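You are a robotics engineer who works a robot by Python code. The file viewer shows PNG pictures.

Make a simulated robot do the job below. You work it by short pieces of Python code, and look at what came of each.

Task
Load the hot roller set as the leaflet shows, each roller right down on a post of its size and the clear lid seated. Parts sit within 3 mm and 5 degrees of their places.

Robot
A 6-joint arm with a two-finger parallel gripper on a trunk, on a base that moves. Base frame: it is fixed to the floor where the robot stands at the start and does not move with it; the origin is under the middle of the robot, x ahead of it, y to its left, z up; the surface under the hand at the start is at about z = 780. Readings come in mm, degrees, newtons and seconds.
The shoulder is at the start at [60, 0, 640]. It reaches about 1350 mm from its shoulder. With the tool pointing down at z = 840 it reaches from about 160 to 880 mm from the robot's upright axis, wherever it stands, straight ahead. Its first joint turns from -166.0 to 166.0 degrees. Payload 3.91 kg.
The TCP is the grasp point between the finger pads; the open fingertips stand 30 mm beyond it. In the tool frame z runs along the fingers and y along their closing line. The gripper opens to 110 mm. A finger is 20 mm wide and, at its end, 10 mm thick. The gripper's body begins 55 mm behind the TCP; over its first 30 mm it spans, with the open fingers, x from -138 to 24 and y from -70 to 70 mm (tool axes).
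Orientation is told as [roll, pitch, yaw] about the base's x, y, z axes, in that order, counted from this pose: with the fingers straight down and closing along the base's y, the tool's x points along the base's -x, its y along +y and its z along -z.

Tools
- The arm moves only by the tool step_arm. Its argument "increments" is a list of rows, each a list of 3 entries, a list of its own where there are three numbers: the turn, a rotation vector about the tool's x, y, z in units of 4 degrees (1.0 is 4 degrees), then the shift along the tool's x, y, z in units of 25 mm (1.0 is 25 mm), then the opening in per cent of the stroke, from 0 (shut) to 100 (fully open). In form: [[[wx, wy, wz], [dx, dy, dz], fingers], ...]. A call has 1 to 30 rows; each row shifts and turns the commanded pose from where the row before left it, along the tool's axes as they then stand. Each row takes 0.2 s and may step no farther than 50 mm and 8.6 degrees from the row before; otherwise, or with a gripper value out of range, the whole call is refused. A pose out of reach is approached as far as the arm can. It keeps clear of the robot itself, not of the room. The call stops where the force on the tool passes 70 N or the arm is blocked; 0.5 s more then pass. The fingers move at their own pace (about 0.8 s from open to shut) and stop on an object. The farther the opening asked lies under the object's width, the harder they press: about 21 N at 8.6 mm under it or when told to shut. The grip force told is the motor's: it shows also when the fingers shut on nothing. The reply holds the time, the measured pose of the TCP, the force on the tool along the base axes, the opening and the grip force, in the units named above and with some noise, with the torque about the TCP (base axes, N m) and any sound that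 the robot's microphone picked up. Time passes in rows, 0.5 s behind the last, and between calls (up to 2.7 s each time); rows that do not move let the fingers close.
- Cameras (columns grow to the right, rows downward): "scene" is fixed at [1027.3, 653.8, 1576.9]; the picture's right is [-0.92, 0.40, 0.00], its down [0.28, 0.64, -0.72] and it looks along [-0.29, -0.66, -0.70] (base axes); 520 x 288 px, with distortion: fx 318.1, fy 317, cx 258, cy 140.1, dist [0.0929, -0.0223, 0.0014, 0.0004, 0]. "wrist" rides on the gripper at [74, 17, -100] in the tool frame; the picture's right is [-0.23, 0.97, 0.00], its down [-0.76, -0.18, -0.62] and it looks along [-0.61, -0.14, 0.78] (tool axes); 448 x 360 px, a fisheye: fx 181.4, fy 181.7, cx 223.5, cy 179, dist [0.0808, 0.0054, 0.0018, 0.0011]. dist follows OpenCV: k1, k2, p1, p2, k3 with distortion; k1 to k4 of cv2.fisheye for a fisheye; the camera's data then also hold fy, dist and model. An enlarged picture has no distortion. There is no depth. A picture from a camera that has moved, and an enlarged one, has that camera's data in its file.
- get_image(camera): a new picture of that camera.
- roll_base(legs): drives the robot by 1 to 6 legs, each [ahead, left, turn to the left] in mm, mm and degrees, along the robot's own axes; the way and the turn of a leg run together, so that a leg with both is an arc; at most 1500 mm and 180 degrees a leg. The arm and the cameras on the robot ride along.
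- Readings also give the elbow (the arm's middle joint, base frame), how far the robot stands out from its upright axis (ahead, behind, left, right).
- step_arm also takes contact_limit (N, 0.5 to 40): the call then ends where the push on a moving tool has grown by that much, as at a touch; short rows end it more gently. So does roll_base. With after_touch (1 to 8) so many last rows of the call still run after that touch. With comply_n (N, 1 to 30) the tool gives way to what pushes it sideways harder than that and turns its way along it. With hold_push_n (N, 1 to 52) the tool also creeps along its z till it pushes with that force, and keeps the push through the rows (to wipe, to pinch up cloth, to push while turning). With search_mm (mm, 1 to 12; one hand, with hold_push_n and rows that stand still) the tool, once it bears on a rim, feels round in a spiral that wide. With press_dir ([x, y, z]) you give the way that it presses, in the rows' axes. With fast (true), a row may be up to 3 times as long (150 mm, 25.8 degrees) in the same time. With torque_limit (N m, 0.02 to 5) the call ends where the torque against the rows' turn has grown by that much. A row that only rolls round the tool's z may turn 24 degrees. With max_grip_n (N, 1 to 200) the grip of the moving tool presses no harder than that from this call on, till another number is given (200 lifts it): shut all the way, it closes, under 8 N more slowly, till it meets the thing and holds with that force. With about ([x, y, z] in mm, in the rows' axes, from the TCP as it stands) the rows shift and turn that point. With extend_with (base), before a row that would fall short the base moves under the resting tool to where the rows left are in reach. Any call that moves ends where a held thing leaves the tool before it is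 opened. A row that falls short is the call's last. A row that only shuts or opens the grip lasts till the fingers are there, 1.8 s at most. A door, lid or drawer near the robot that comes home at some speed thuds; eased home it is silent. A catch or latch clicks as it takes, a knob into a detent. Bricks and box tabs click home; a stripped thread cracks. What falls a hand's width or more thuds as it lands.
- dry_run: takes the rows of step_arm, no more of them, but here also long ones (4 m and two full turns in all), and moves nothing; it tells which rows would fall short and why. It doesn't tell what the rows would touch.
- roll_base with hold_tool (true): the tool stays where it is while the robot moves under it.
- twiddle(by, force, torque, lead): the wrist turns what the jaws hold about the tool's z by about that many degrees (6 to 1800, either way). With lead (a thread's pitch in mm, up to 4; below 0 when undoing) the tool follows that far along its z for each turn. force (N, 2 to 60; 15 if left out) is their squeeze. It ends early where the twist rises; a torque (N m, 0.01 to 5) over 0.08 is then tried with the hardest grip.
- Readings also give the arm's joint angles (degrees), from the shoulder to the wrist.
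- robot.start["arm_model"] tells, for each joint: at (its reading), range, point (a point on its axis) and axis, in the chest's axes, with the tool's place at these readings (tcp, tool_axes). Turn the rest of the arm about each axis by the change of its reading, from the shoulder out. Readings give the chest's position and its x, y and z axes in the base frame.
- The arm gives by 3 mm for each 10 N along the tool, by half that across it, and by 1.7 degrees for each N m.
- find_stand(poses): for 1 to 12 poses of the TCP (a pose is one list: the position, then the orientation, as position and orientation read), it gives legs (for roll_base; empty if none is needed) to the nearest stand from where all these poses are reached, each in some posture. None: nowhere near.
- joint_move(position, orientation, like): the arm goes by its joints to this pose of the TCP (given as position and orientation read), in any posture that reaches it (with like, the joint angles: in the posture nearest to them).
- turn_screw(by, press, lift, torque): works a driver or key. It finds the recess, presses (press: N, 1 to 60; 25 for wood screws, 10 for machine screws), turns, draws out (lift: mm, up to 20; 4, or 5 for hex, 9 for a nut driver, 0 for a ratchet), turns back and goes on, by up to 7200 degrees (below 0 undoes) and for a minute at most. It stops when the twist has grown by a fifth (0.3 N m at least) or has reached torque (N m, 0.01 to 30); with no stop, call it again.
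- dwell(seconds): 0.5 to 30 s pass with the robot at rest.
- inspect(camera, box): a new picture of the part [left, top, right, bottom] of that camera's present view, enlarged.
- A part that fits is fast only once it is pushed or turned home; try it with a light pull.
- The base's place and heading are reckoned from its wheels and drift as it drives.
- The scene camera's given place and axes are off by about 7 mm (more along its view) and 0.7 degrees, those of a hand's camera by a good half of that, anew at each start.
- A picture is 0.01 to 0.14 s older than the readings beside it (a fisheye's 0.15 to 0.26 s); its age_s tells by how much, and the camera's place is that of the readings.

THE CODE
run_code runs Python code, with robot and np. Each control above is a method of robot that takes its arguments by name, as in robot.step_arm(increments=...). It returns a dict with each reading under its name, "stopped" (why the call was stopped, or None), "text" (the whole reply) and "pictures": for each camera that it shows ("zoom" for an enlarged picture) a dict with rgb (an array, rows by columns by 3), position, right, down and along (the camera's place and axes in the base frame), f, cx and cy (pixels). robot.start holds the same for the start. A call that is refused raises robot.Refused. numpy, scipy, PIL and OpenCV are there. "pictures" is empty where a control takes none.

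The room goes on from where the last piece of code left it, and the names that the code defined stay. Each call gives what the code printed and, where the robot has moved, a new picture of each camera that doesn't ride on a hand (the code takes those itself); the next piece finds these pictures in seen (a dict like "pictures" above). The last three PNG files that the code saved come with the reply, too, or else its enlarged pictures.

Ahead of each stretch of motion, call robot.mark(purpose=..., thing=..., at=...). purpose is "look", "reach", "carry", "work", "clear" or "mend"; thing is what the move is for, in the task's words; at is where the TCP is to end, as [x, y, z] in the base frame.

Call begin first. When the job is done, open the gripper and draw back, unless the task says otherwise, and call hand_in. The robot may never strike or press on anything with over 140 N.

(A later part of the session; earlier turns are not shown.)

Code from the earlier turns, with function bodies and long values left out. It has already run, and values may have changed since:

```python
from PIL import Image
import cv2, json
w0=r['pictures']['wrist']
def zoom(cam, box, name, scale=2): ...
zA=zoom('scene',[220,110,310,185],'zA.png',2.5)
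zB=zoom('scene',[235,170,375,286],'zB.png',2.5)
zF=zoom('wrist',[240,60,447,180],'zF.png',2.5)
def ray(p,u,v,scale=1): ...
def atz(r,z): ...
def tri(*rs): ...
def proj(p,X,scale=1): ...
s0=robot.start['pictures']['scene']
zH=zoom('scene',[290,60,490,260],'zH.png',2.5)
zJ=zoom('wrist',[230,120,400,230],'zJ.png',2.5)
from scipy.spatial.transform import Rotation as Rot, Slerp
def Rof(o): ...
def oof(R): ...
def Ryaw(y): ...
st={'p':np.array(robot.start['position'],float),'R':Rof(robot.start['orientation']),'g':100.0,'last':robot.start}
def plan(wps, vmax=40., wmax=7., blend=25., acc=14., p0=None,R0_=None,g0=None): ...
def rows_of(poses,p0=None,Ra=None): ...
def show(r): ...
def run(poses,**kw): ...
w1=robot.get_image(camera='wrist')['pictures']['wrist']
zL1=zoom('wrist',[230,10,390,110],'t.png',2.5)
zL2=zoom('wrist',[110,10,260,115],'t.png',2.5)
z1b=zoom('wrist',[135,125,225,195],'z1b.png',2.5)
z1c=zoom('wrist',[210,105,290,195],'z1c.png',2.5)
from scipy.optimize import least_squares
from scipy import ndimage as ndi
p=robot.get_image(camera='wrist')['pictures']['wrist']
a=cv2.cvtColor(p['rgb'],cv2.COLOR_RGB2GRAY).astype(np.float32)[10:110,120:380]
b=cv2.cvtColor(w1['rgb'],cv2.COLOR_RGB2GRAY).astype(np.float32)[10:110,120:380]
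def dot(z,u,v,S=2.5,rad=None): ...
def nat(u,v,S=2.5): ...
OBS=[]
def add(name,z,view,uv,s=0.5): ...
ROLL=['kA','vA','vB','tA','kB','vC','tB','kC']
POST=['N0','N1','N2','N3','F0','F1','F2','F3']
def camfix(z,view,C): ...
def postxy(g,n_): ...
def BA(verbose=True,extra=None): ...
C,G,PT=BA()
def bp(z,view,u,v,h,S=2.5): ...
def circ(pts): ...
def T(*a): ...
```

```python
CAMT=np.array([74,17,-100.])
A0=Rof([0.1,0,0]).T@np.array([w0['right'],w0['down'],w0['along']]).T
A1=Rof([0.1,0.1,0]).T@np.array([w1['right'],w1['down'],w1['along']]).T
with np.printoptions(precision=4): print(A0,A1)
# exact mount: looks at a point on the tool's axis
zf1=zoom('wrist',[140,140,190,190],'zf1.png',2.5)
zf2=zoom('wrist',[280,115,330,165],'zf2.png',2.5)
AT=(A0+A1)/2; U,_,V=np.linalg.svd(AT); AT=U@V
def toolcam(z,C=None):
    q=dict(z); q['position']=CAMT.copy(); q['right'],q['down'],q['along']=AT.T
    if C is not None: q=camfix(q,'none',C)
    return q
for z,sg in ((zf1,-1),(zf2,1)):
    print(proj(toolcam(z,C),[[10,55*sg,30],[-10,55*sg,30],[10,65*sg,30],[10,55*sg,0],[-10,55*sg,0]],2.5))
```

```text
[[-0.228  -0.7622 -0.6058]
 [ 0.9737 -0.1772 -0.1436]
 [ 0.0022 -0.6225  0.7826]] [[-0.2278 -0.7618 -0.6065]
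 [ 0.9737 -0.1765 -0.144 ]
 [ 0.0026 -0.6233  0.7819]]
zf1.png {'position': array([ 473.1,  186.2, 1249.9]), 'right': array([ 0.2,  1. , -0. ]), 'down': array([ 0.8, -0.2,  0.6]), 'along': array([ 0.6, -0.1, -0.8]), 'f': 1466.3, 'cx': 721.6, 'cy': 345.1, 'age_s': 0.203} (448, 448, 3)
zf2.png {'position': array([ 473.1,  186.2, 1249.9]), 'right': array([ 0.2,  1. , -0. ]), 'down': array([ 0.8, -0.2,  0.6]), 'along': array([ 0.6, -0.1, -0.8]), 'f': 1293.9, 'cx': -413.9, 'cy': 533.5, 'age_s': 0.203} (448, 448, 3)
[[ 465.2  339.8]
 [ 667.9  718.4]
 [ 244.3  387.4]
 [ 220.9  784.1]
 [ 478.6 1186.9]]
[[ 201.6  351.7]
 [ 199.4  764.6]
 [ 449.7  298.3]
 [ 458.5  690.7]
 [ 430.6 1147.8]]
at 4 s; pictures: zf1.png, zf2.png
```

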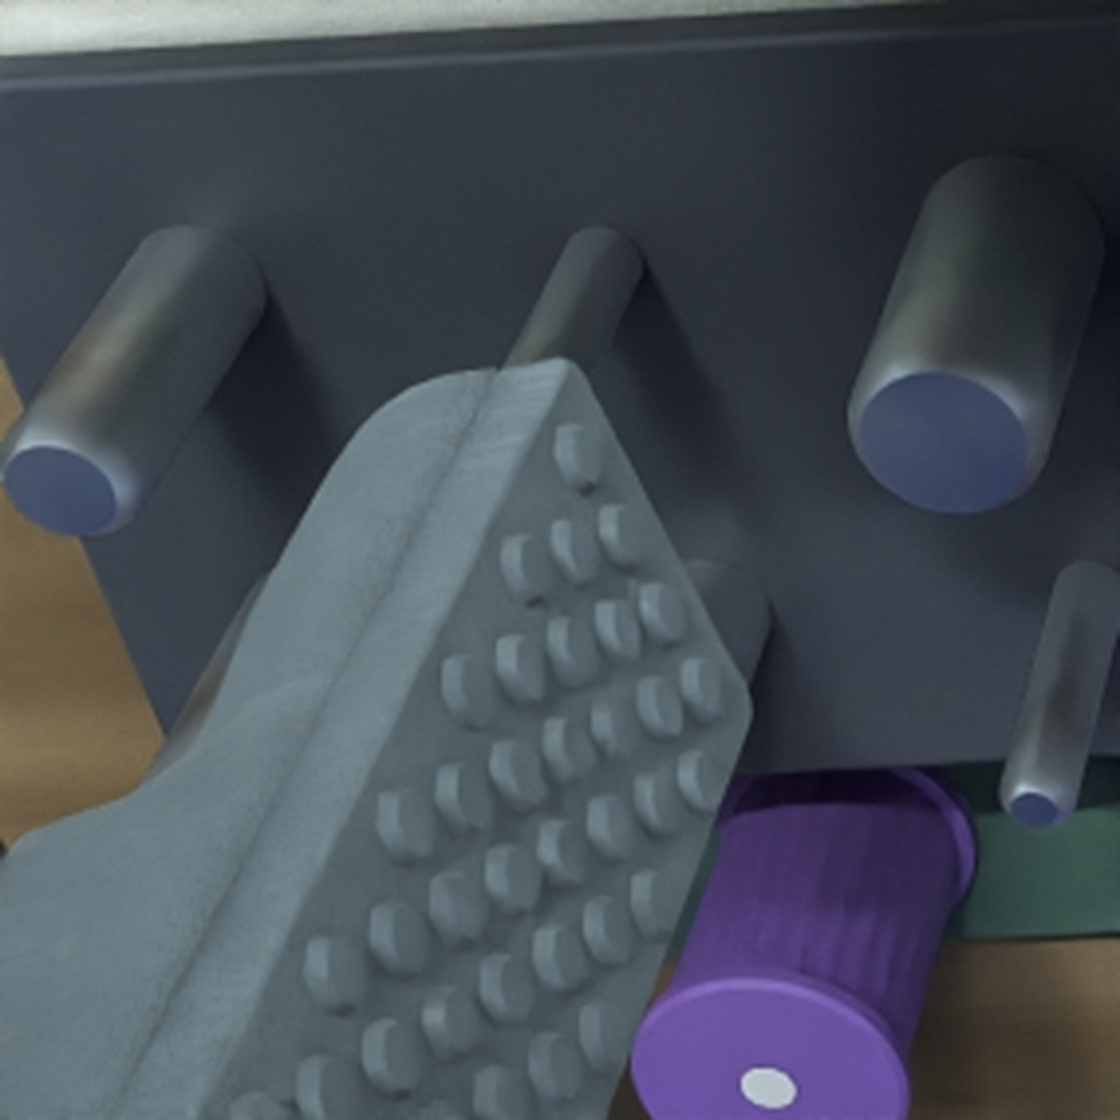

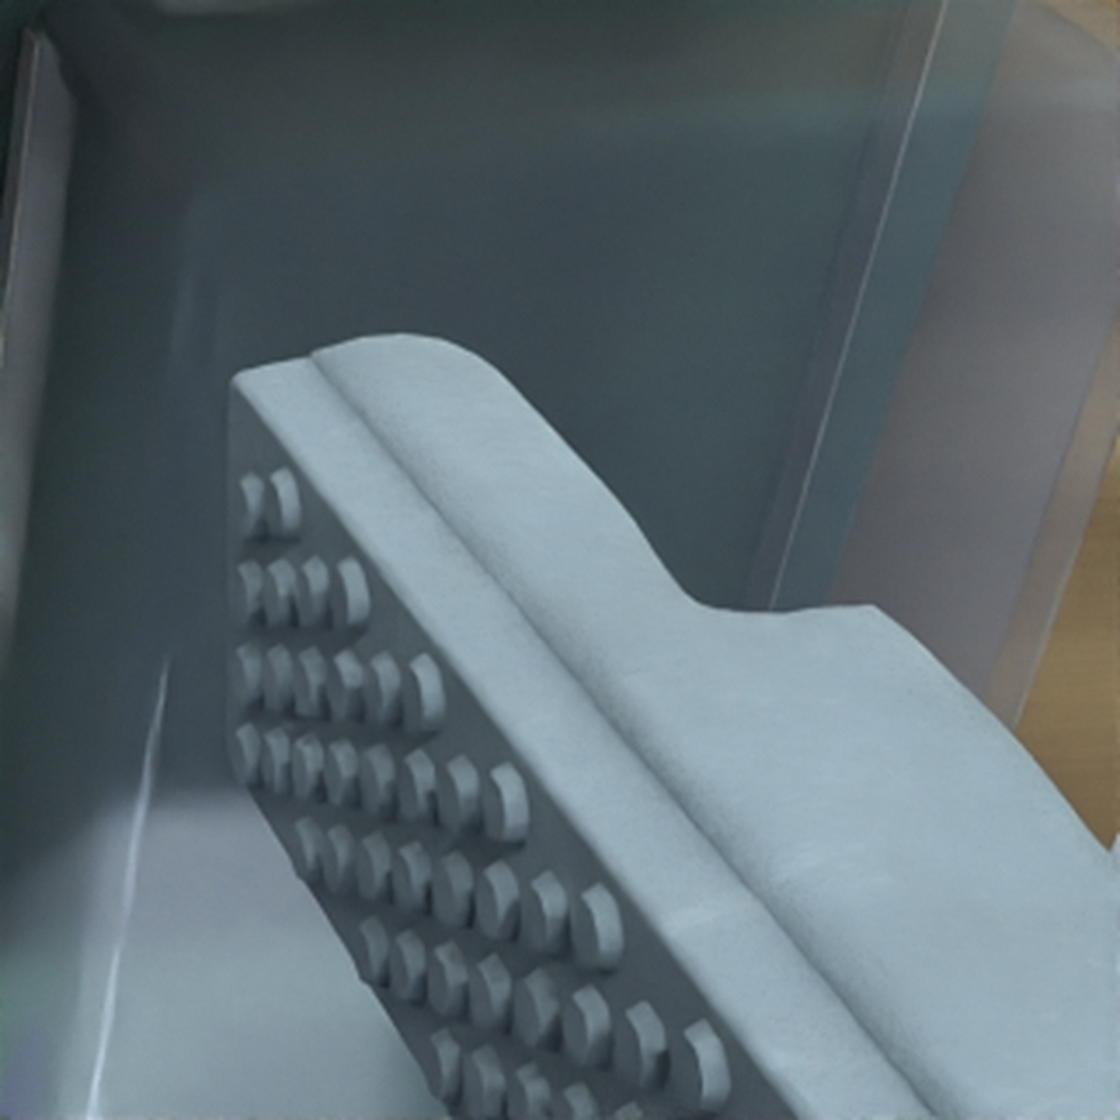

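```python
FING=[(zf1,[9.3,-55.3,29.8],(571,355)),(zf1,[-9.3,-55.3,29.8],(754,703)),(zf2,[9.3,55.3,29.8],(231,374)),(zf2,[-9.3,55.3,29.8],(229,762))]
def extra(C,g,P):
    r=[]
    for z,X,uv in FING:
        r.append((proj(toolcam(z,C),X)[0]-nat(*uv))/5.0)
    return np.concatenate(r)
C,G,PT=BA(extra=extra)
print(extra(C,G,PT)*5)
```

```text
s [ 3.32 -0.14  8.46 -0.56 -0.52 -0.18]
w [-2.88  1.89 -5.24 -0.38  0.04  0.14]
0 [-0.27 -0.2  -0.17 -0.   -0.01 -0.01]
1 [ 0.35  0.22  0.21  0.01 -0.02  0.02]
sd w [0.46 0.49 0.76 0.14 0.13 0.12]
grid [699.38  -0.73 882.61  -9.7   53.71  55.56] sd [1.24 0.83 1.69 0.19 0.22 0.36]
kA [ 783.5 -111.7  850.7]; kB [825.1 154.1 850.7]; kC [635.4 250.8 850.7]; knob [755.8 341.2 890.2]; lb0 [358.7  21.6 787.1]; lt0 [ 507.    -0.1 1044.4]; lt1 [ 568.3  413.3 1044.4]; m0 [ 547.3 -112.7  787.3]; m1 [ 801.2 -155.2  787.4]; m2 [640.  436.  787.2]; tA [822.1 104.9 850.7]; tB [623.1 194.2 850.7]; vA [794.2 -50.3 850.7]; vB [802.2  28.5 850.7]; vC [829.1 230.  850.6]; N0 [658.4 -75.5 882.6]; N1 [667.5 -22.5 882.6]; N2 [676.5  30.4 882.6]; N3 [685.6  83.4 882.6]; F0 [713.2 -84.8 882.6]; F1 [722.2 -31.9 882.6]; F2 [731.3  21.1 882.6]; F3 [740.3  74.  882.6]; 
rms 0.31374587706679036 []
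[-0.6  1.  -3.  -1.2  1.5  3.4  0.6 -3. ]
at 4 s; pictures: none, as the robot has not moved
```

```python
def pct(mm): return mm/110*100
v=PT['vC']
ps=plan([([700,200,1110],Ryaw(-28),80),([v[0]-8,v[1]-2,965],Ryaw(-65),pct(54)),([v[0],v[1],905],Ryaw(-69.7),pct(54))],blend=45)
print(len(ps), robot.dry_run(increments=rows_of(ps))['text'])
robot.mark(purpose='reach',thing='purple roller',at=[float(v[0]),float(v[1]),859.])
r=run(ps)
w2=robot.get_image(camera='wrist')['pictures']['wrist']
Image.fromarray(w2['rgb']).resize((1344,1080),Image.LANCZOS).save('w2.png')
print(w2['position'], st['p']+st['R']@CAMT)
zK2=zoom('scene',[200,20,440,288],'zK2.png',2.5)
```

```text
14 every row is in reach
t 6.9 pos [827.1, 229.0, 904.7] ori [0.0, -0.2, -69.9] F [0.0, 0.0, 0.0] T [0.03, -0.02, -0.01] open 54.1 grip 0.0 stopped None
    ["joints allow a turn about the tool's z of: [80.0, -250.0]"]
    cmd [829.1 230.  905. ] [  0.    0.  -69.7]
[ 818.2  304.7 1004.4] [ 819.3  305.3 1005. ]
zK2.png {'position': array([1027.3,  653.8, 1576.9]), 'right': array([-0.9,  0.4,  0. ]), 'down': array([ 0.3,  0.6, -0.7]), 'along': array([-0.3, -0.7, -0.7]), 'f': 348.0, 'cx': 232.1, 'cy': 130.0, 'age_s': 0.068} (289, 520, 3)
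at 7 s; pictures: scene, w2.png, zK2.png
```

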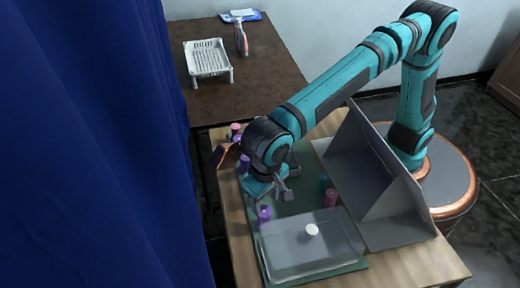

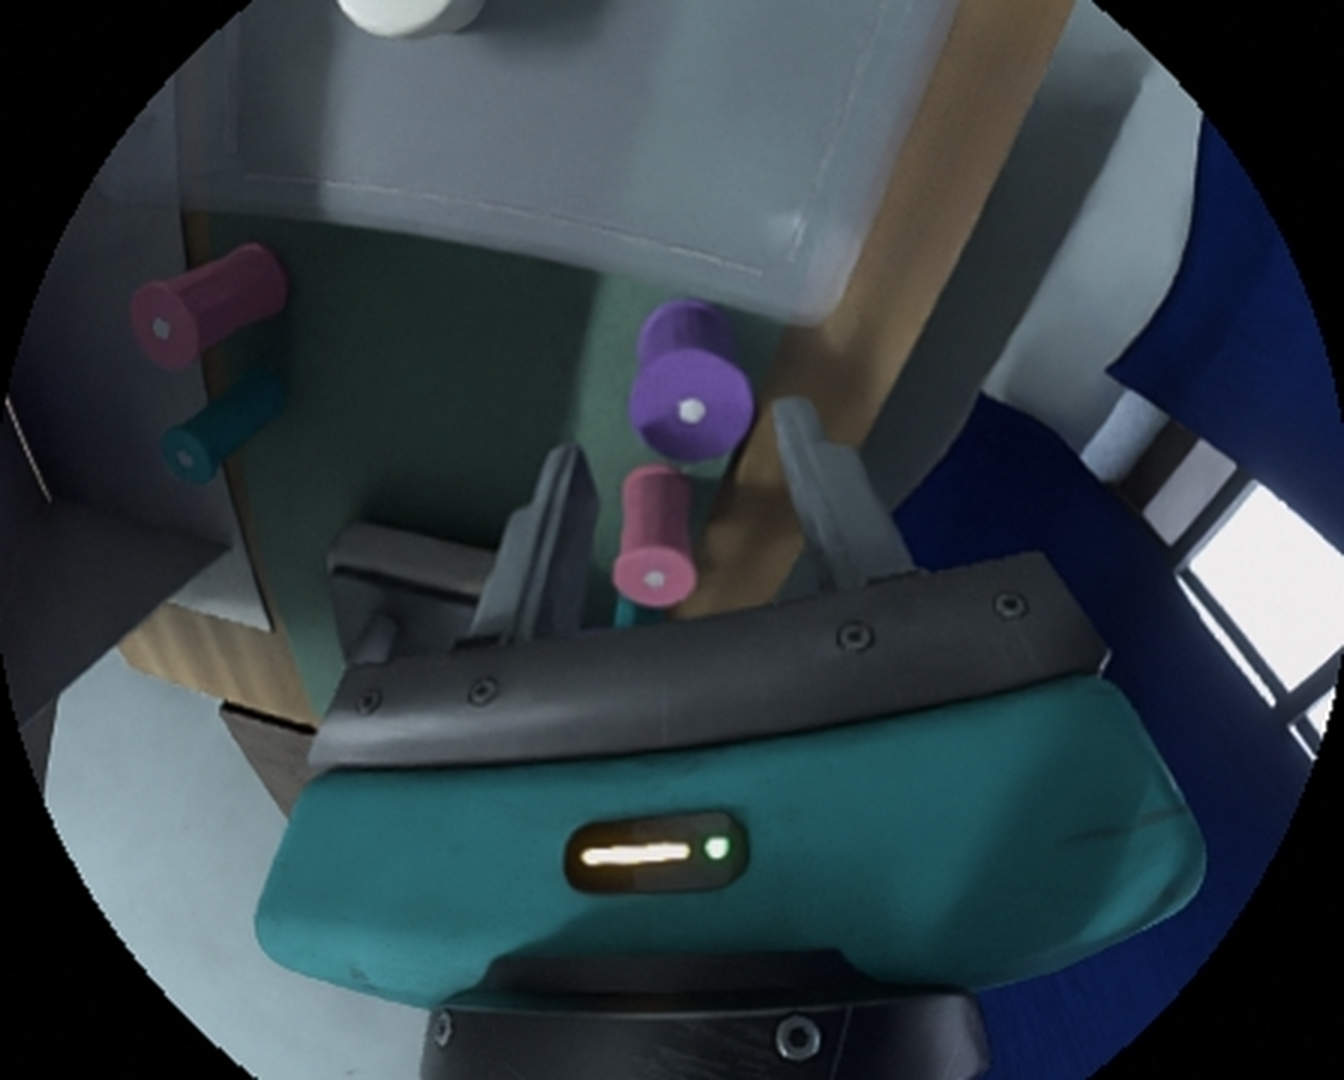

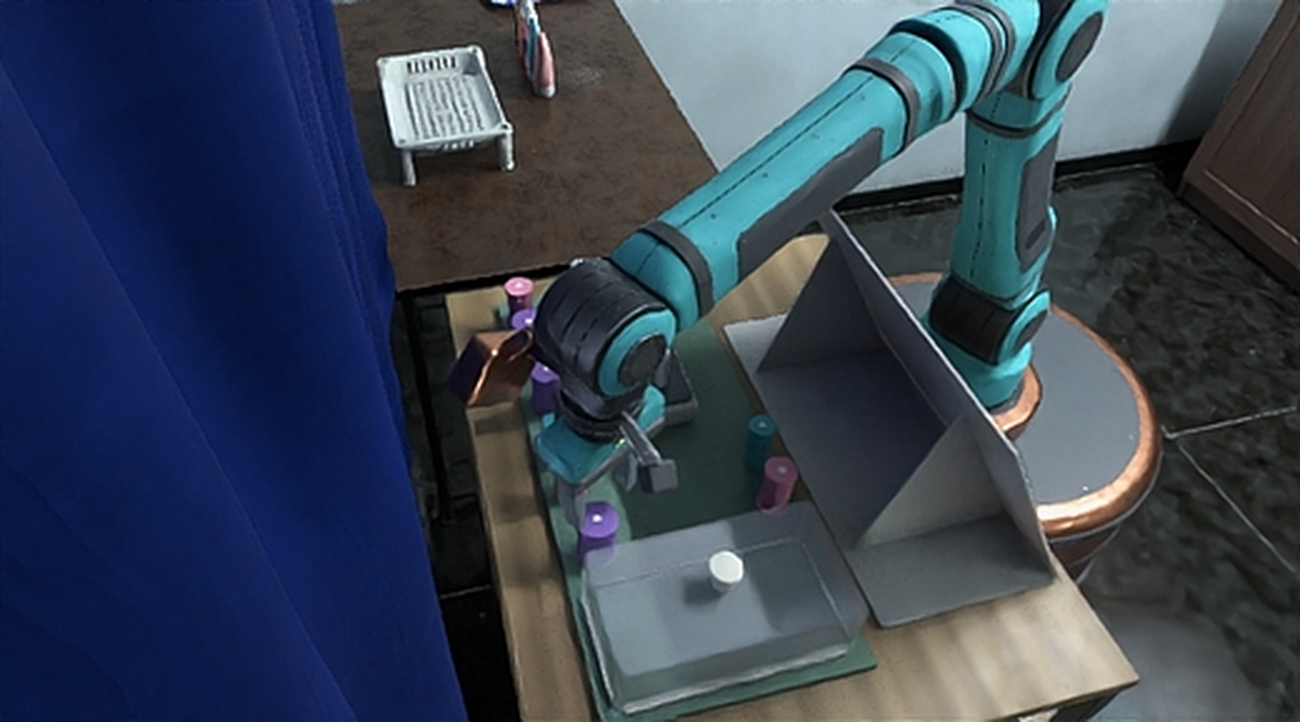

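```python
def zq(cam,box):
    return robot.inspect(camera=cam, box=[int(round(b)) for b in box])['pictures']['zoom']
def save(z,name,scale=2.5,over=None):
    im=np.array(Image.fromarray(z['rgb']).resize((int(z['rgb'].shape[1]*scale),int(z['rgb'].shape[0]*scale)),Image.LANCZOS))
    for uv,col in (over or []):
        for u,v in uv:
            if abs(u)<5000 and abs(v)<5000: cv2.circle(im,(int(round(((u+.5)*scale-.5)*16)),int(round(((v+.5)*scale-.5)*16))),18,col,-1,cv2.LINE_AA,4)
    Image.fromarray(im).save(name)
def ring(c,r,n=36,R=np.eye(3)):
    t=np.linspace(0,2*np.pi,n,endpoint=False); return np.array(c)+np.c_[r*np.cos(t),r*np.sin(t),0*t]@R.T
def zat(w,X,half=30,view='none',cam='wrist'):
    u,v=proj(camfix(w,view,C),X)[0]
    H,W=w['rgb'].shape[:2]
    return zq(cam,[max(0,u-half),max(0,v-half),min(W-1,u+half),min(H-1,v+half)])
def adddots(w,view,names,half=35):
    out={}
    for n_ in names:
        z=zat(w,PT[n_],half); q=camfix(z,view,C); uv=proj(q,PT[n_])[0]
        rr=int(np.abs(proj(q,ring(PT[n_],4))-uv).max()*1.7)+2
        d=dot(z,*uv,S=1,rad=rr); print(n_,'pred',uv,'seen',d,'f',z['f'],rr)
        dist=np.linalg.norm(PT[n_]-q['position'])
        add(n_,z,view,d,max(0.5,z['f']/dist*0.15)); out[n_]=z
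    return out
zz=adddots(w2,2,['vC','kB','kC','tB'])
C,G,PT=BA(extra=extra)
z=zz['vC']; q=camfix(z,2,C)
save(z,'a.png',over=[(proj(q,ring(PT['vC']-[0,0,.5],20.4)),(255,255,0)),(proj(q,ring(PT['vC']-[0,0,60],20.4)),(0,255,0))])
print('TCP by fit', np.array(w2['position'])+C[2][:3]-st['R']@CAMT)
```

```text
vC pred [224.3 234.7] seen [238.6 232.6] f 1090.5 45
kB pred [222.5 218. ] seen [233.5 214.1] f 1125.9 36
kC pred [200.7 379.1] seen [203.9 378.6] f 232.9 16
tB pred [269.2 243.4] seen [276.3 242.4] f 542.7 27
s [ 1.42  0.14  6.16 -0.59 -0.48 -0.15]
w [-2.95  1.64 -5.21 -0.48  0.05  0.19]
0 [-0.22 -0.5  -0.18 -0.02 -0.   -0.03]
1 [ 0.6   0.4   0.13  0.03 -0.02  0.03]
2 [-0.3   0.1   0.09 -0.01  0.   -0.01]
sd w [0.41 0.43 0.75 0.11 0.09 0.11]
grid [700.58  -0.95 881.77  -9.75  53.83  55.75] sd [0.68 0.62 0.95 0.17 0.16 0.31]
kA [ 784.9 -112.3  849.8]; kB [826.8 154.3 849.8]; kC [636.5 251.2 849.9]; knob [757.5 341.8 889.5]; lb0 [359.3  21.8 785.7]; lt0 [ 507.4   -0.2 1043.8]; lt1 [ 569.1  414.1 1043.8]; m0 [ 548.1 -113.1  786.2]; m1 [ 802.6 -155.9  786.3]; m2 [641.4 436.9 786.1]; tA [823.8 104.9 849.8]; tB [624.3 194.5 849.8]; vA [795.6 -50.7 849.8]; vB [803.8  28.2 849.8]; vC [831.  230.2 849.8]; N0 [659.4 -75.8 881.8]; N1 [668.5 -22.8 881.8]; N2 [677.7  30.3 881.8]; N3 [686.8  83.3 881.8]; F0 [714.4 -85.3 881.8]; F1 [723.5 -32.2 881.8]; F2 [732.6  20.9 881.8]; F3 [741.7  73.9 881.8]; 
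rms 0.3116082096470324 []
TCP by fit [827.6 229.5 904.5]
at 7 s; pictures: a.png
```

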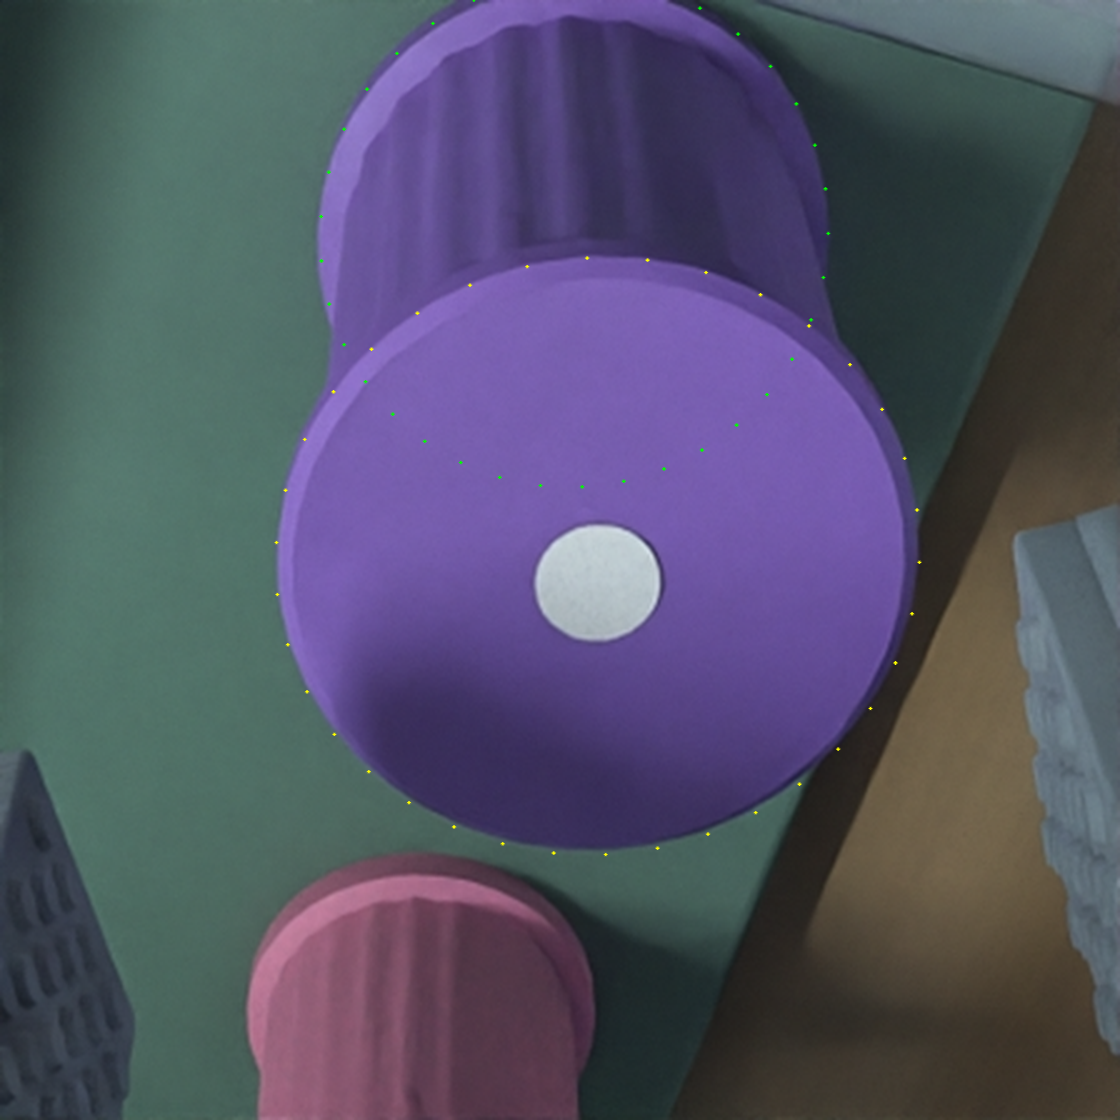

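```python
OFF=np.array([1.5,0.5,0.5])
def hold(n,g=None,last=None):
    p,R,g0=last if last is not None else (st['p'],st['R'],st['g'])
    return [(p.copy(),R,g0 if g is None else g) for _ in range(n)]
v=PT['vC']; tgt=np.array([v[0],v[1],856.])
ps=plan([(tgt+OFF+[0,0,28],None,None),(tgt+OFF,None,None)],vmax=20,acc=8,blend=10)
ps+=hold(1,last=ps[-1])+hold(1,g=pct(26),last=ps[-1])
robot.mark(purpose='reach',thing='purple roller',at=tgt.tolist())
r=run(ps)
w3=robot.get_image(camera='wrist')['pictures']['wrist']
z3=zq('wrist',[175,110,285,220]); q=toolcam(z3,C)
save(z3,'a.png',over=[(proj(q,ring([0,0,6.7],20.4)),(255,255,0)),(proj(q,ring([0,0,66],20.4)),(0,255,0))])
print('TCP cam', np.array(w3['position'])-st['R']@CAMT)
```

```text
t 8.8 pos [831.0, 231.0, 855.2] ori [0.0, -0.2, -69.9] F [-0.4, 0.4, 1.4] T [-0.04, -0.05, -0.01] open 39.9 grip 21.3 stopped None
    ['mean force: [0.24, -0.17, 0.53]', "joints allow a turn about the tool's z of: [80.0, -250.0]"]
    cmd [832.5 230.7 856.5] [  0.    0.  -69.7]
TCP cam [832.5 229.7 855.5]
at 9 s; pictures: scene, a.png
```

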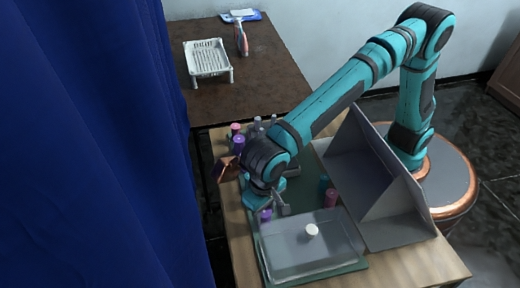

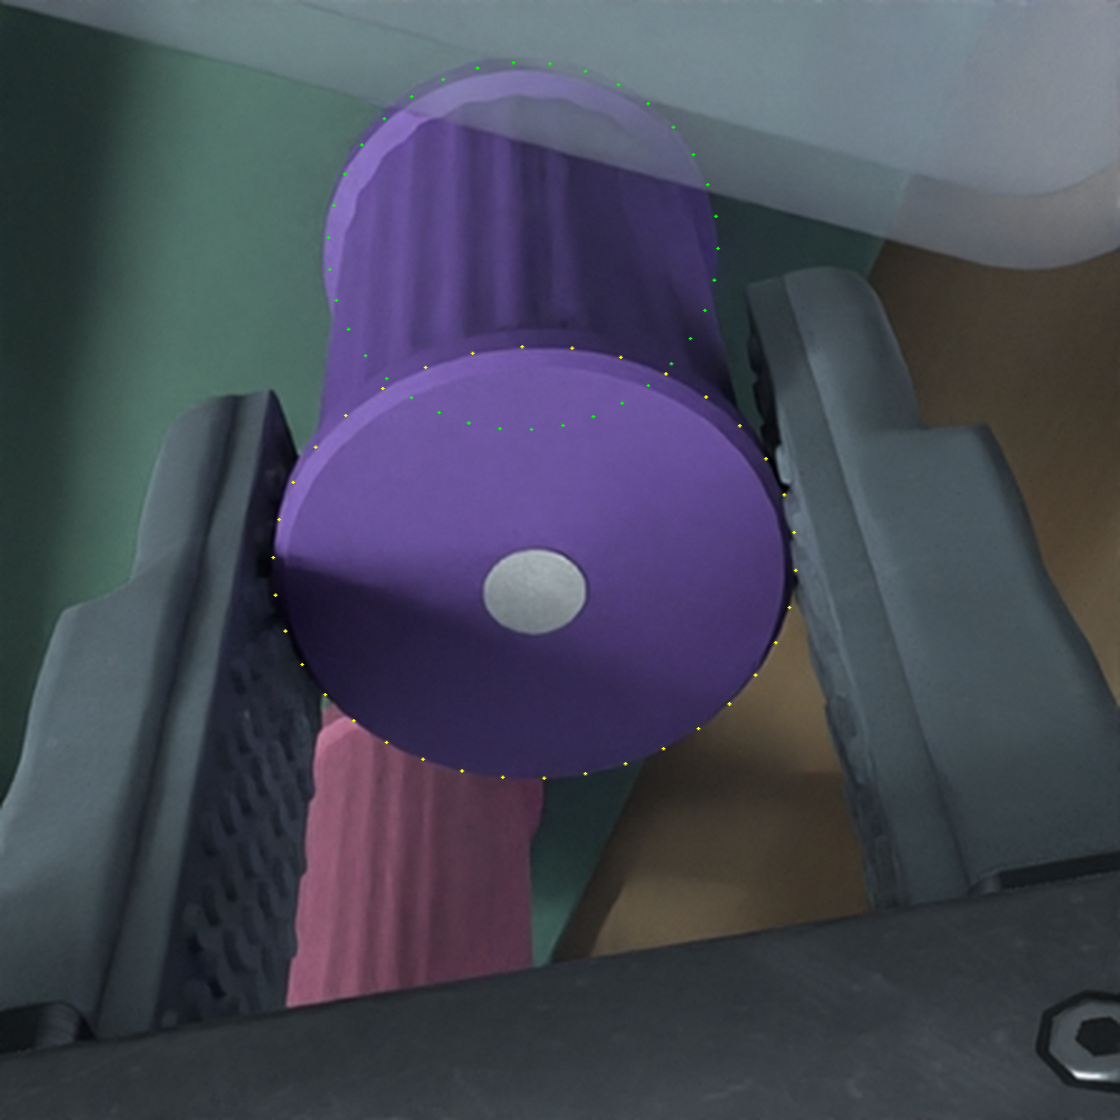

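```python
f=PT['F3']; v=PT['vC']; tgt=np.array([f[0],f[1],963.])
ps=plan([(np.array([v[0],v[1],925])+OFF,None,None),(np.array([v[0]-35,v[1]-60,975])+OFF,Ryaw(-62),None),(tgt+OFF+[6,10,10],Ryaw(-54.7),None),(tgt+OFF,None,None)],vmax=35,acc=10,blend=30)
robot.mark(purpose='carry',thing='purple roller',at=[float(f[0]),float(f[1]),901.])
r=run(ps)
w4=robot.get_image(camera='wrist')['pictures']['wrist']
z4=zq('wrist',[175,90,285,200]); q=toolcam(z4,C); qq=camfix(z4,'none',C)
save(z4,'a.png',over=[(proj(q,ring([0,0,6.7],20.4)),(255,255,0)),(proj(q,ring([0,0,66],20.4)),(0,255,0)),(proj(qq,ring(f-[0,0,51],11.8)),(255,0,0)),(proj(qq,ring(PT['N3'],7)),(255,0,0))])
Image.fromarray(w4['rgb']).resize((1344,1080),Image.LANCZOS).save('w.png')
print('TCP cam', np.array(w4['position'])-st['R']@CAMT)
sc=seen['scene']; zs=zat(s0,f+[0,0,10],22,'s','scene'); qs=camfix(zs,'s',C)
save(zs,'b.png',over=[(proj(qs,ring(f+[0,0,12],20.4)),(0,255,0)),(proj(qs,ring(f,10)),(255,0,0))])
```

```text
t 11.5 pos [742.1, 72.9, 963.8] ori [-0.4, -0.1, -54.8] F [0.2, -0.9, -0.1] T [0.0, -0.01, -0.02] open 39.9 grip 20.6 stopped None
    ["joints allow a turn about the tool's z of: [110.0, -230.0]"]
    cmd [743.2  74.4 963.5] [  0.    0.  -54.7]
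TCP cam [741.9  73.6 962.6]
at 11 s; pictures: scene, a.png, w.png, b.png
```

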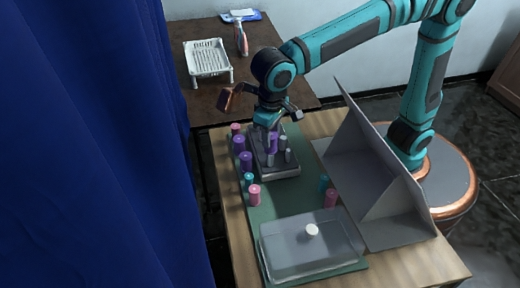

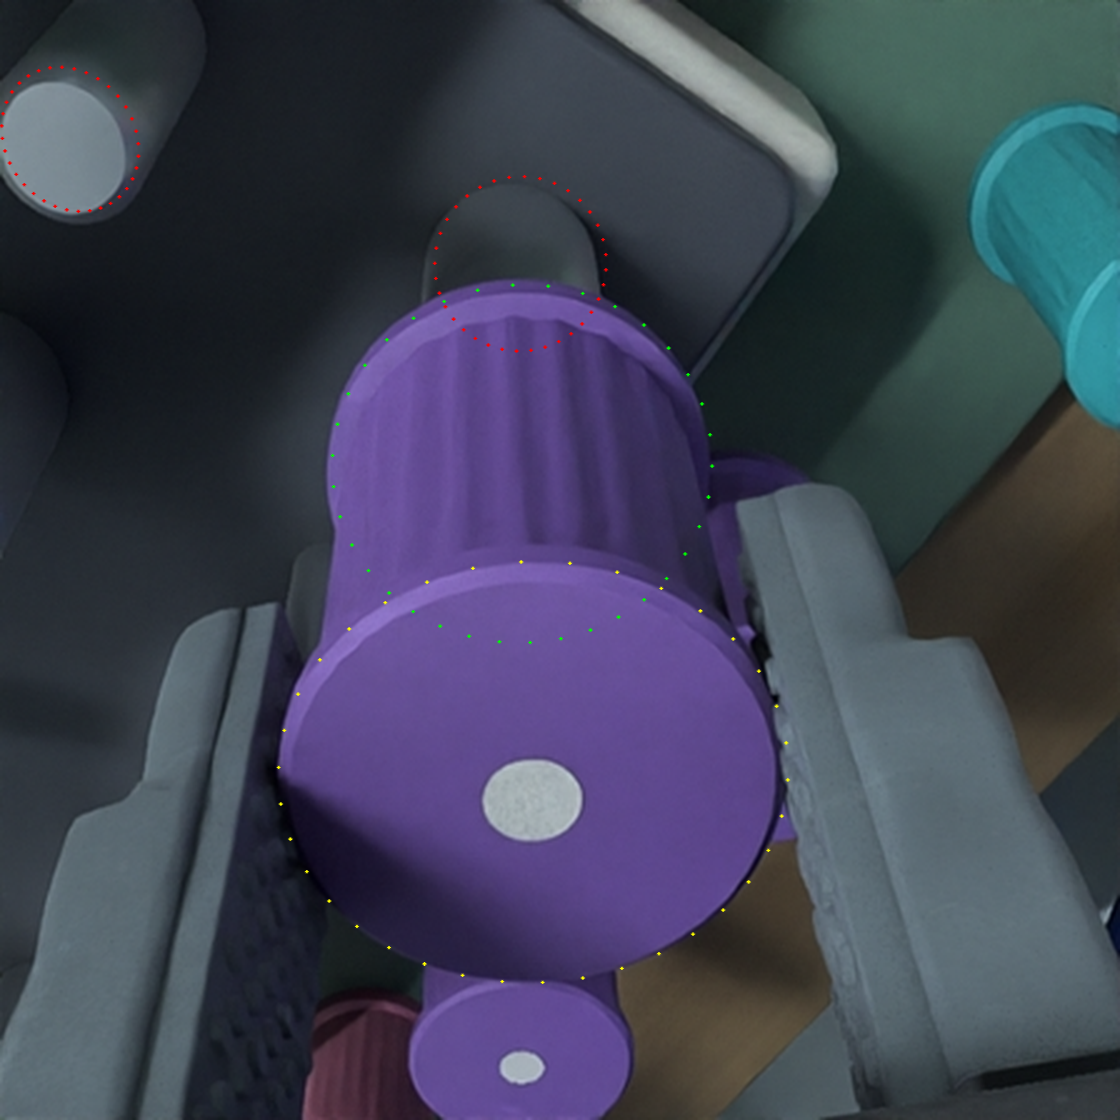

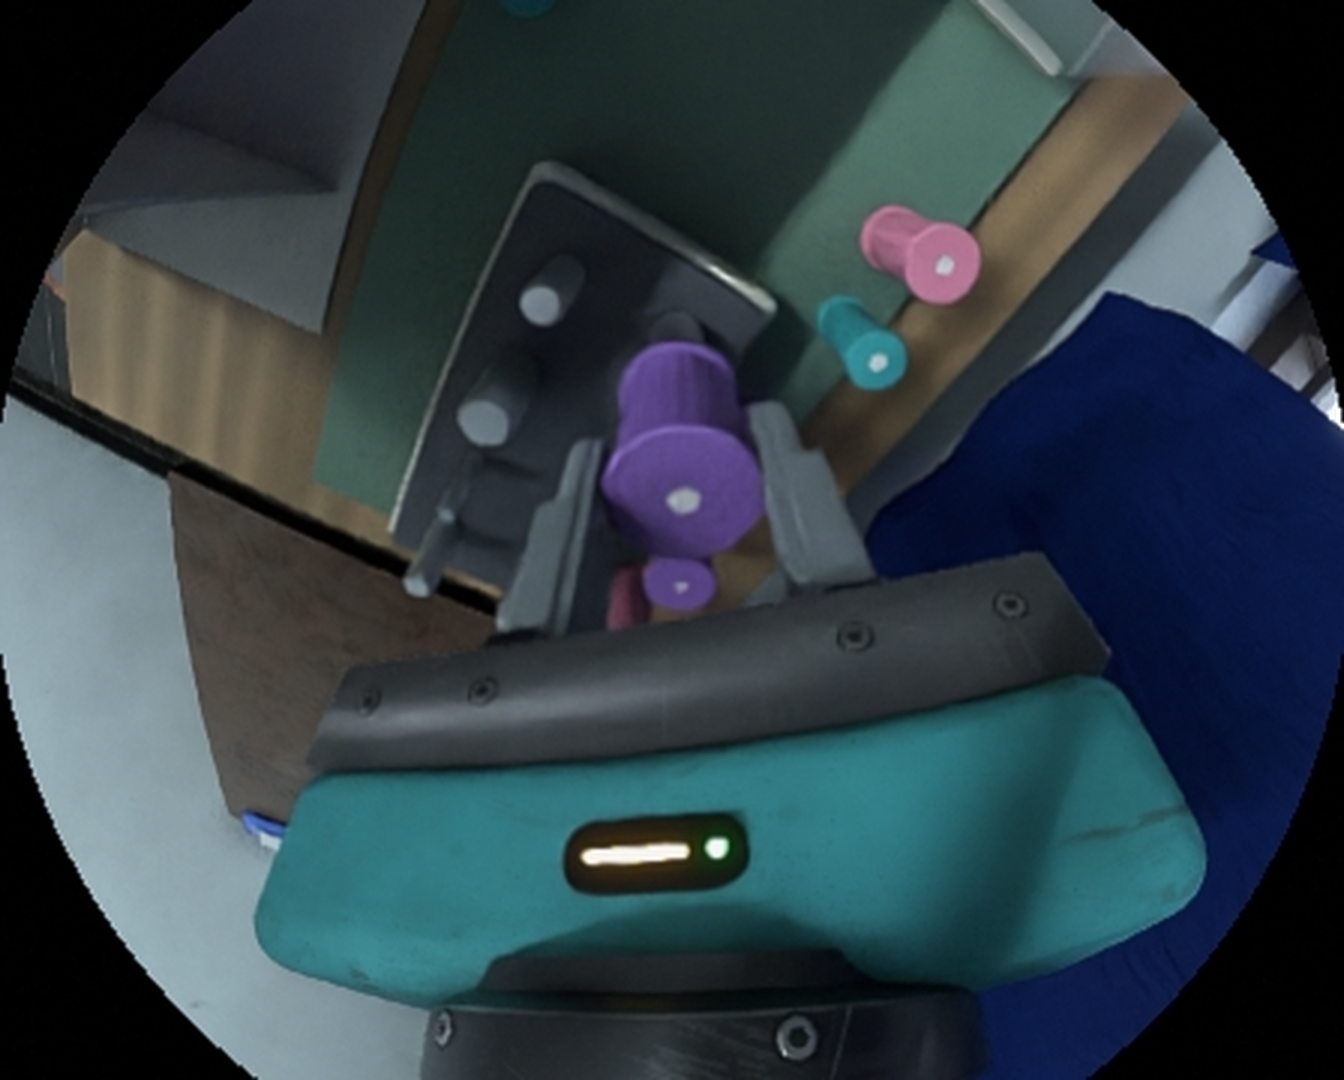

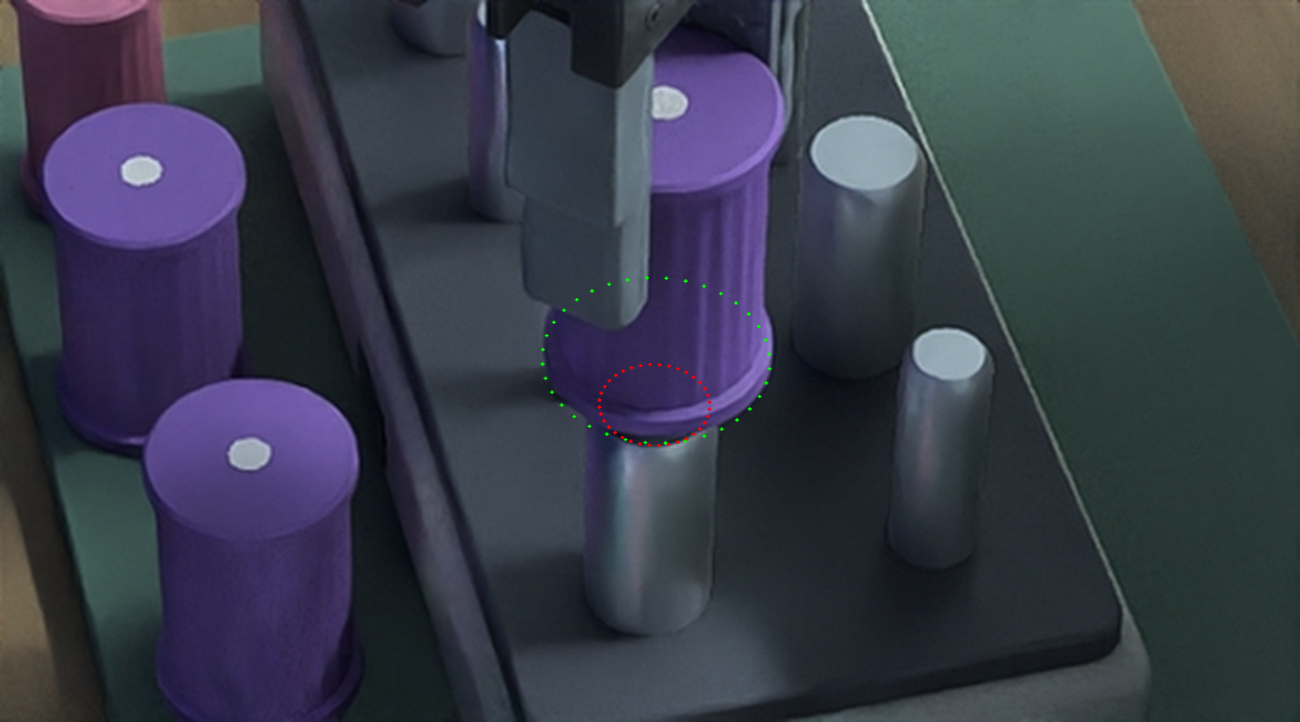

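```python
RT=dict(N0=6.4,N3=6.4,F1=6.4,N1=3.0,F2=3.0,N2=10.,F0=10.,F3=10.)
def samp(im,uv): return np.stack([ndi.map_coordinates(im[...,k],[uv[:,1],uv[:,0]],order=1,mode='nearest') for k in range(3)],1)
def fitface(z,q,c,r,R=np.eye(3),span=2.5,iters=3):
    im=ndi.gaussian_filter(z['rgb'].astype(float),(0.7,0.7,0)); c=np.array(c,float)
    for it in range(iters):
        pts=[]
        for t in np.linspace(0,2*np.pi,48,endpoint=False):
            rr=np.linspace(max(0.3,r-span),r+span,80); e=np.array([np.cos(t),np.sin(t),0])
            col=samp(im,proj(q,c+np.outer(rr,R@e)))
            g=np.linalg.norm(np.gradient(col,axis=0),axis=1); g=ndi.gaussian_filter1d(g,1)
            pk=[i for i in range(1,79) if g[i]>=g[i-1] and g[i]>=g[i+1] and g[i]>0.45*g.max()]
            if pk: pts.append(rr[pk[0]]*e[:2])
        pts=np.array(pts)
        s=least_squares(lambda x: np.linalg.norm(pts-x[:2],axis=1)-x[2],[0,0,r],loss='cauchy',f_scale=0.15)
        c=c+R@np.array([s.x[0],s.x[1],0]); r=s.x[2]; span=max(1.0,span*0.6)
    return c,r,float((np.abs(s.fun)<0.2).sum()/48)
def sheet(ims,name,cols=3):
    h=max(i.shape[0] for i in ims); w=max(i.shape[1] for i in ims); n=len(ims); rws=(n+cols-1)//cols
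    o=np.zeros((h*rws,w*min(cols,n),3),np.uint8)
    for k,i in enumerate(ims): o[(k//cols)*h:(k//cols)*h+i.shape[0],(k%cols)*w:(k%cols)*w+i.shape[1]]=i
    Image.fromarray(o).save(name)
def draw(z,over):
    im=z['rgb'].copy()
    for uv,col in over:
        for u,v in uv:
            if abs(u)<5000 and abs(v)<5000: cv2.circle(im,(int(round(u*16)),int(round(v*16))),12,col,-1,cv2.LINE_AA,4)
    return im
def addposts(w,view,names,half=25,cam='wrist',fn='p.png'):
    ims=[]
    for n_ in names:
        z=zat(w,PT[n_],half,view,cam); q=camfix(z,view,C)
        c,r_,ok=fitface(z,q,PT[n_],RT[n_])
        with np.printoptions(precision=2): print(n_,c-PT[n_],round(r_,2),round(ok,2))
        dist=np.linalg.norm(PT[n_]-q['position'])
        if ok>0.55 and abs(r_-RT[n_])<0.8: add(n_,z,view,proj(q,c)[0],max(0.5,z['f']/dist*0.15))
        ims.append(draw(z,[(proj(q,ring(c,r_,24)),(255,0,0))]))
    sheet(ims,fn)
addposts(w4,4,['N3','N2','N1','N0'])
_=adddots(w4,4,['kB','tA','vA'],25)
C,G,PT=BA(extra=extra)
```

```text
N3 [-0.48 -1.11  0.  ] 6.42 1.0
N2 [-0.41 -0.81  0.  ] 9.9 0.92
N1 [-0.46 -0.35  0.  ] 2.96 0.96
N0 [-0.44 -0.1   0.  ] 6.42 0.85
kB pred [197.3 249. ] seen [181.3 254.8] f 1058.9 45
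tA pred [210.6 236. ] seen [195.4 239. ] f 1306.1 44
vA pred [220.8 219.1] seen [212.8 216.9] f 1594.4 37
s [ 1.09  0.42  6.35 -0.58 -0.45 -0.12]
w [-2.99  1.78 -5.44 -0.42  0.05  0.25]
0 [-0.42 -0.89 -0.49 -0.06  0.01 -0.03]
1 [ 0.56  0.18  0.02  0.01 -0.    0.03]
2 [-0.49 -0.28 -0.41 -0.02 -0.01 -0.01]
4 [ 0.39  1.08  1.13  0.02 -0.05 -0.01]
sd w [0.4  0.4  0.73 0.09 0.09 0.1 ]
grid [700.15  -1.41 881.23  -9.84  53.89  55.67] sd [0.58 0.6  0.91 0.13 0.14 0.29]
kA [ 784.4 -112.8  849.2]; kB [826.5 153.9 849.2]; kC [636.2 251.1 849.3]; knob [757.4 341.6 889. ]; lb0 [358.4  21.7 785.4]; lt0 [ 507.    -0.5 1043.6]; lt1 [ 569.1  414.3 1043.7]; m0 [ 547.4 -113.4  785.7]; m1 [ 802.1 -156.5  785.8]; m2 [641.3 436.9 785.5]; tA [823.4 104.4 849.2]; tB [624.  194.4 849.3]; vA [795.1 -51.1 849.2]; vB [803.4  27.8 849.2]; vC [830.8 229.9 849.2]; N0 [658.9 -76.3 881.2]; N1 [668.1 -23.2 881.2]; N2 [677.3  29.9 881.2]; N3 [686.5  83.  881.2]; F0 [713.8 -85.8 881.2]; F1 [723.  -32.7 881.2]; F2 [732.2  20.4 881.2]; F3 [741.4  73.5 881.2]; 
rms 0.31951774001800565 []
at 11 s; pictures: p.png
```

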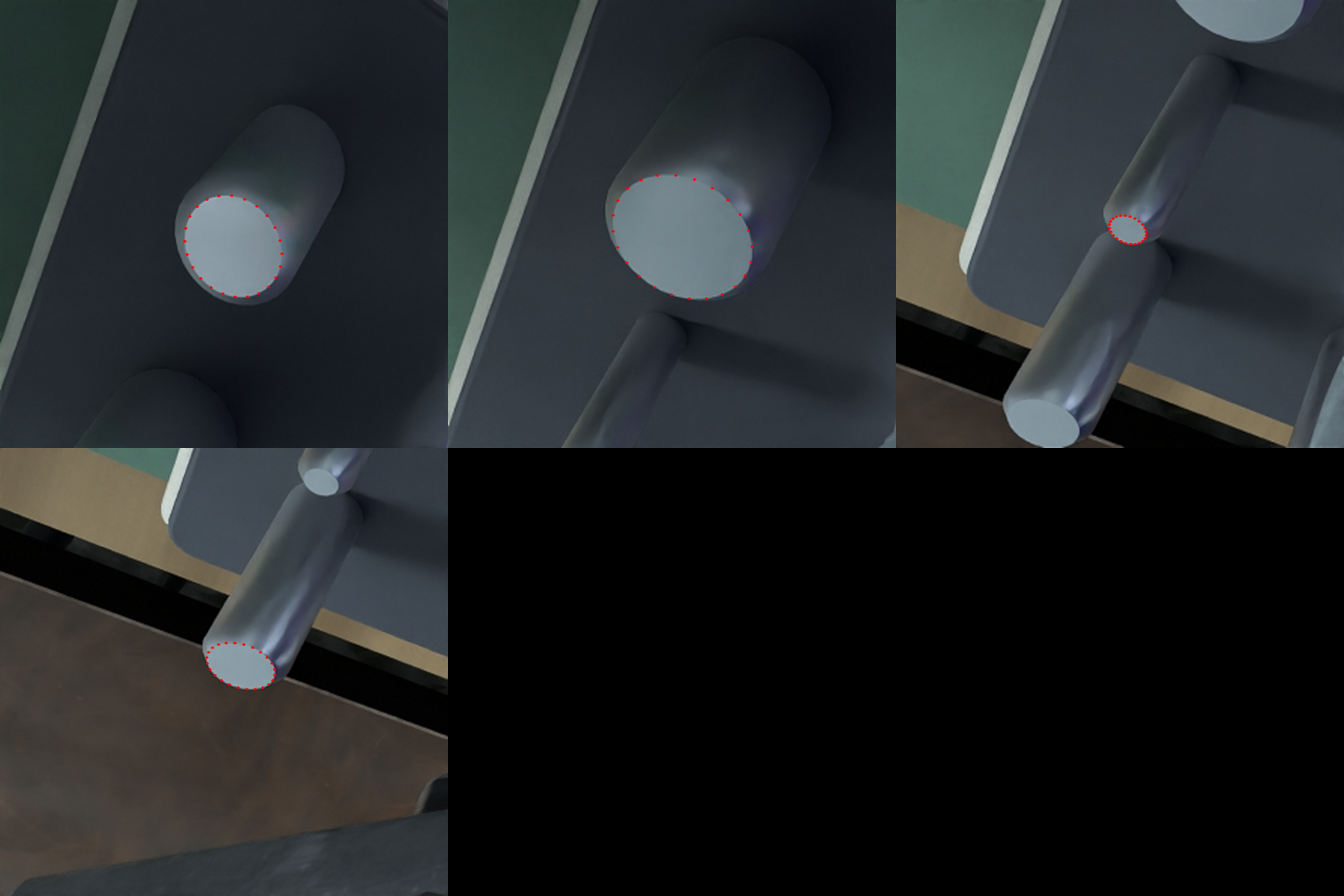

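```python
RF=dict(v=20.4,k=16.85,t=13.9)
def chroma(col,kind):
    R_,G_,B_=(col+8).T; s=R_+G_+B_
    if kind=='v': return (B_-G_)/s
    if kind=='k': return (R_-G_)/s
    return ((G_+B_)/2-R_+ (B_-R_))/s/2
def fitarc(z,q,c,kind,span=2.5,half=75,free_r=False):
    r=RF[kind]; im=ndi.gaussian_filter(z['rgb'].astype(float),(0.7,0.7,0)); c=np.array(c,float)
    d=np.array(q['position'])-c; t0=np.arctan2(d[1],d[0])
    for it in range(3):
        pts=[]
        for t in t0+np.radians(np.linspace(-half,half,41)):
            rr=np.linspace(r-span,r+span,80); e=np.array([np.cos(t),np.sin(t),0])
            col=samp(im,proj(q,c+np.outer(rr,e)))
            g=-np.gradient(ndi.gaussian_filter1d(chroma(col,kind),1))
            pts.append(rr[np.argmax(g[2:-2])+2]*e[:2])
        pts=np.array(pts)
        s=least_squares(lambda x: np.linalg.norm(pts-x[:2],axis=1)-(x[2] if free_r else r),[0,0,r],loss='cauchy',f_scale=0.15)
        c0=c.copy(); c=c+np.array([s.x[0],s.x[1],0]); span=max(1.2,span*0.6)
    return c,float((np.abs(s.fun)<0.25).mean()),np.c_[pts,np.zeros(len(pts))]+c0
# calibrate on standing rollers
for (zz_,vw,n_) in [(zz['vC'],2,'kB'),(_['kB'],4,'kB'),(_['tA'],4,'tA'),(z1c,1,'vC'),(z1c,1,'kB'),(z1c,1,'tA')]:
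    q=camfix(zz_,vw,C); c,ok,pts=fitarc(zz_,q,PT[n_]-[0,0,63],n_[0])
    with np.printoptions(precision=2): print(n_,vw,c-PT[n_],ok, 'toward cam',(c-PT[n_])[:2]@((q['position']-c)[:2]/np.linalg.norm((q['position']-c)[:2])))
def held(w,view,kind,dz,R=None,fn='h.png'):
    R=st['R'] if R is None else R
    tcp=np.array(w['position'])+C[view][:3]-R@CAMT
    z=zat(w,tcp-[0,0,dz+28],48,view); q=camfix(z,view,C)
    top,r_,ok0=fitface(z,q,tcp-[0,0,dz],4,span=2)
    c,ok,pts=fitarc(z,q,tcp-[0,0,dz+63],kind)
    with np.printoptions(precision=2): print('tcp',tcp,'cmd-tcp',st['p']-tcp,'top',top,round(r_,2),ok0,'bottom',c,ok)
    save(z,fn,2,over=[(proj(q,pts),(0,255,0)),(proj(q,ring(top-[0,0,.7],RF[kind])),(255,255,0)),(proj(q,ring(top,r_,16)),(255,0,0))])
    return tcp,top,c
tcp,top,bot=held(w4,4,'v',6.2)
print('post-bottom',PT['F3']-bot)
```

```text
kB 2 [ -0.09  -0.12 -63.  ] 0.8292682926829268 toward cam -0.11473526355492045
kB 4 [ -0.1    0.02 -63.  ] 0.5609756097560976 toward cam 0.09754821760405782
tA 4 [  0.14  -0.07 -63.  ] 1.0 toward cam -0.15690994416280338
vC 1 [  0.29   0.28 -63.  ] 0.7073170731707317 toward cam -0.320613287452249
kB 1 [ -0.12  -0.07 -63.  ] 0.6341463414634146 toward cam 0.11230544027643279
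tA 1 [  0.48  -0.11 -63.  ] 0.8048780487804879 toward cam -0.4940067703475751
tcp [742.27  74.67 963.73] cmd-tcp [ 0.94 -0.26 -0.23] top [742.37  73.76 957.53] 4.0 1.0 bottom [741.8   74.11 894.53] 0.6585365853658537
post-bottom [ -0.4  -0.6 -13.3]
at 11 s; pictures: h.png
```

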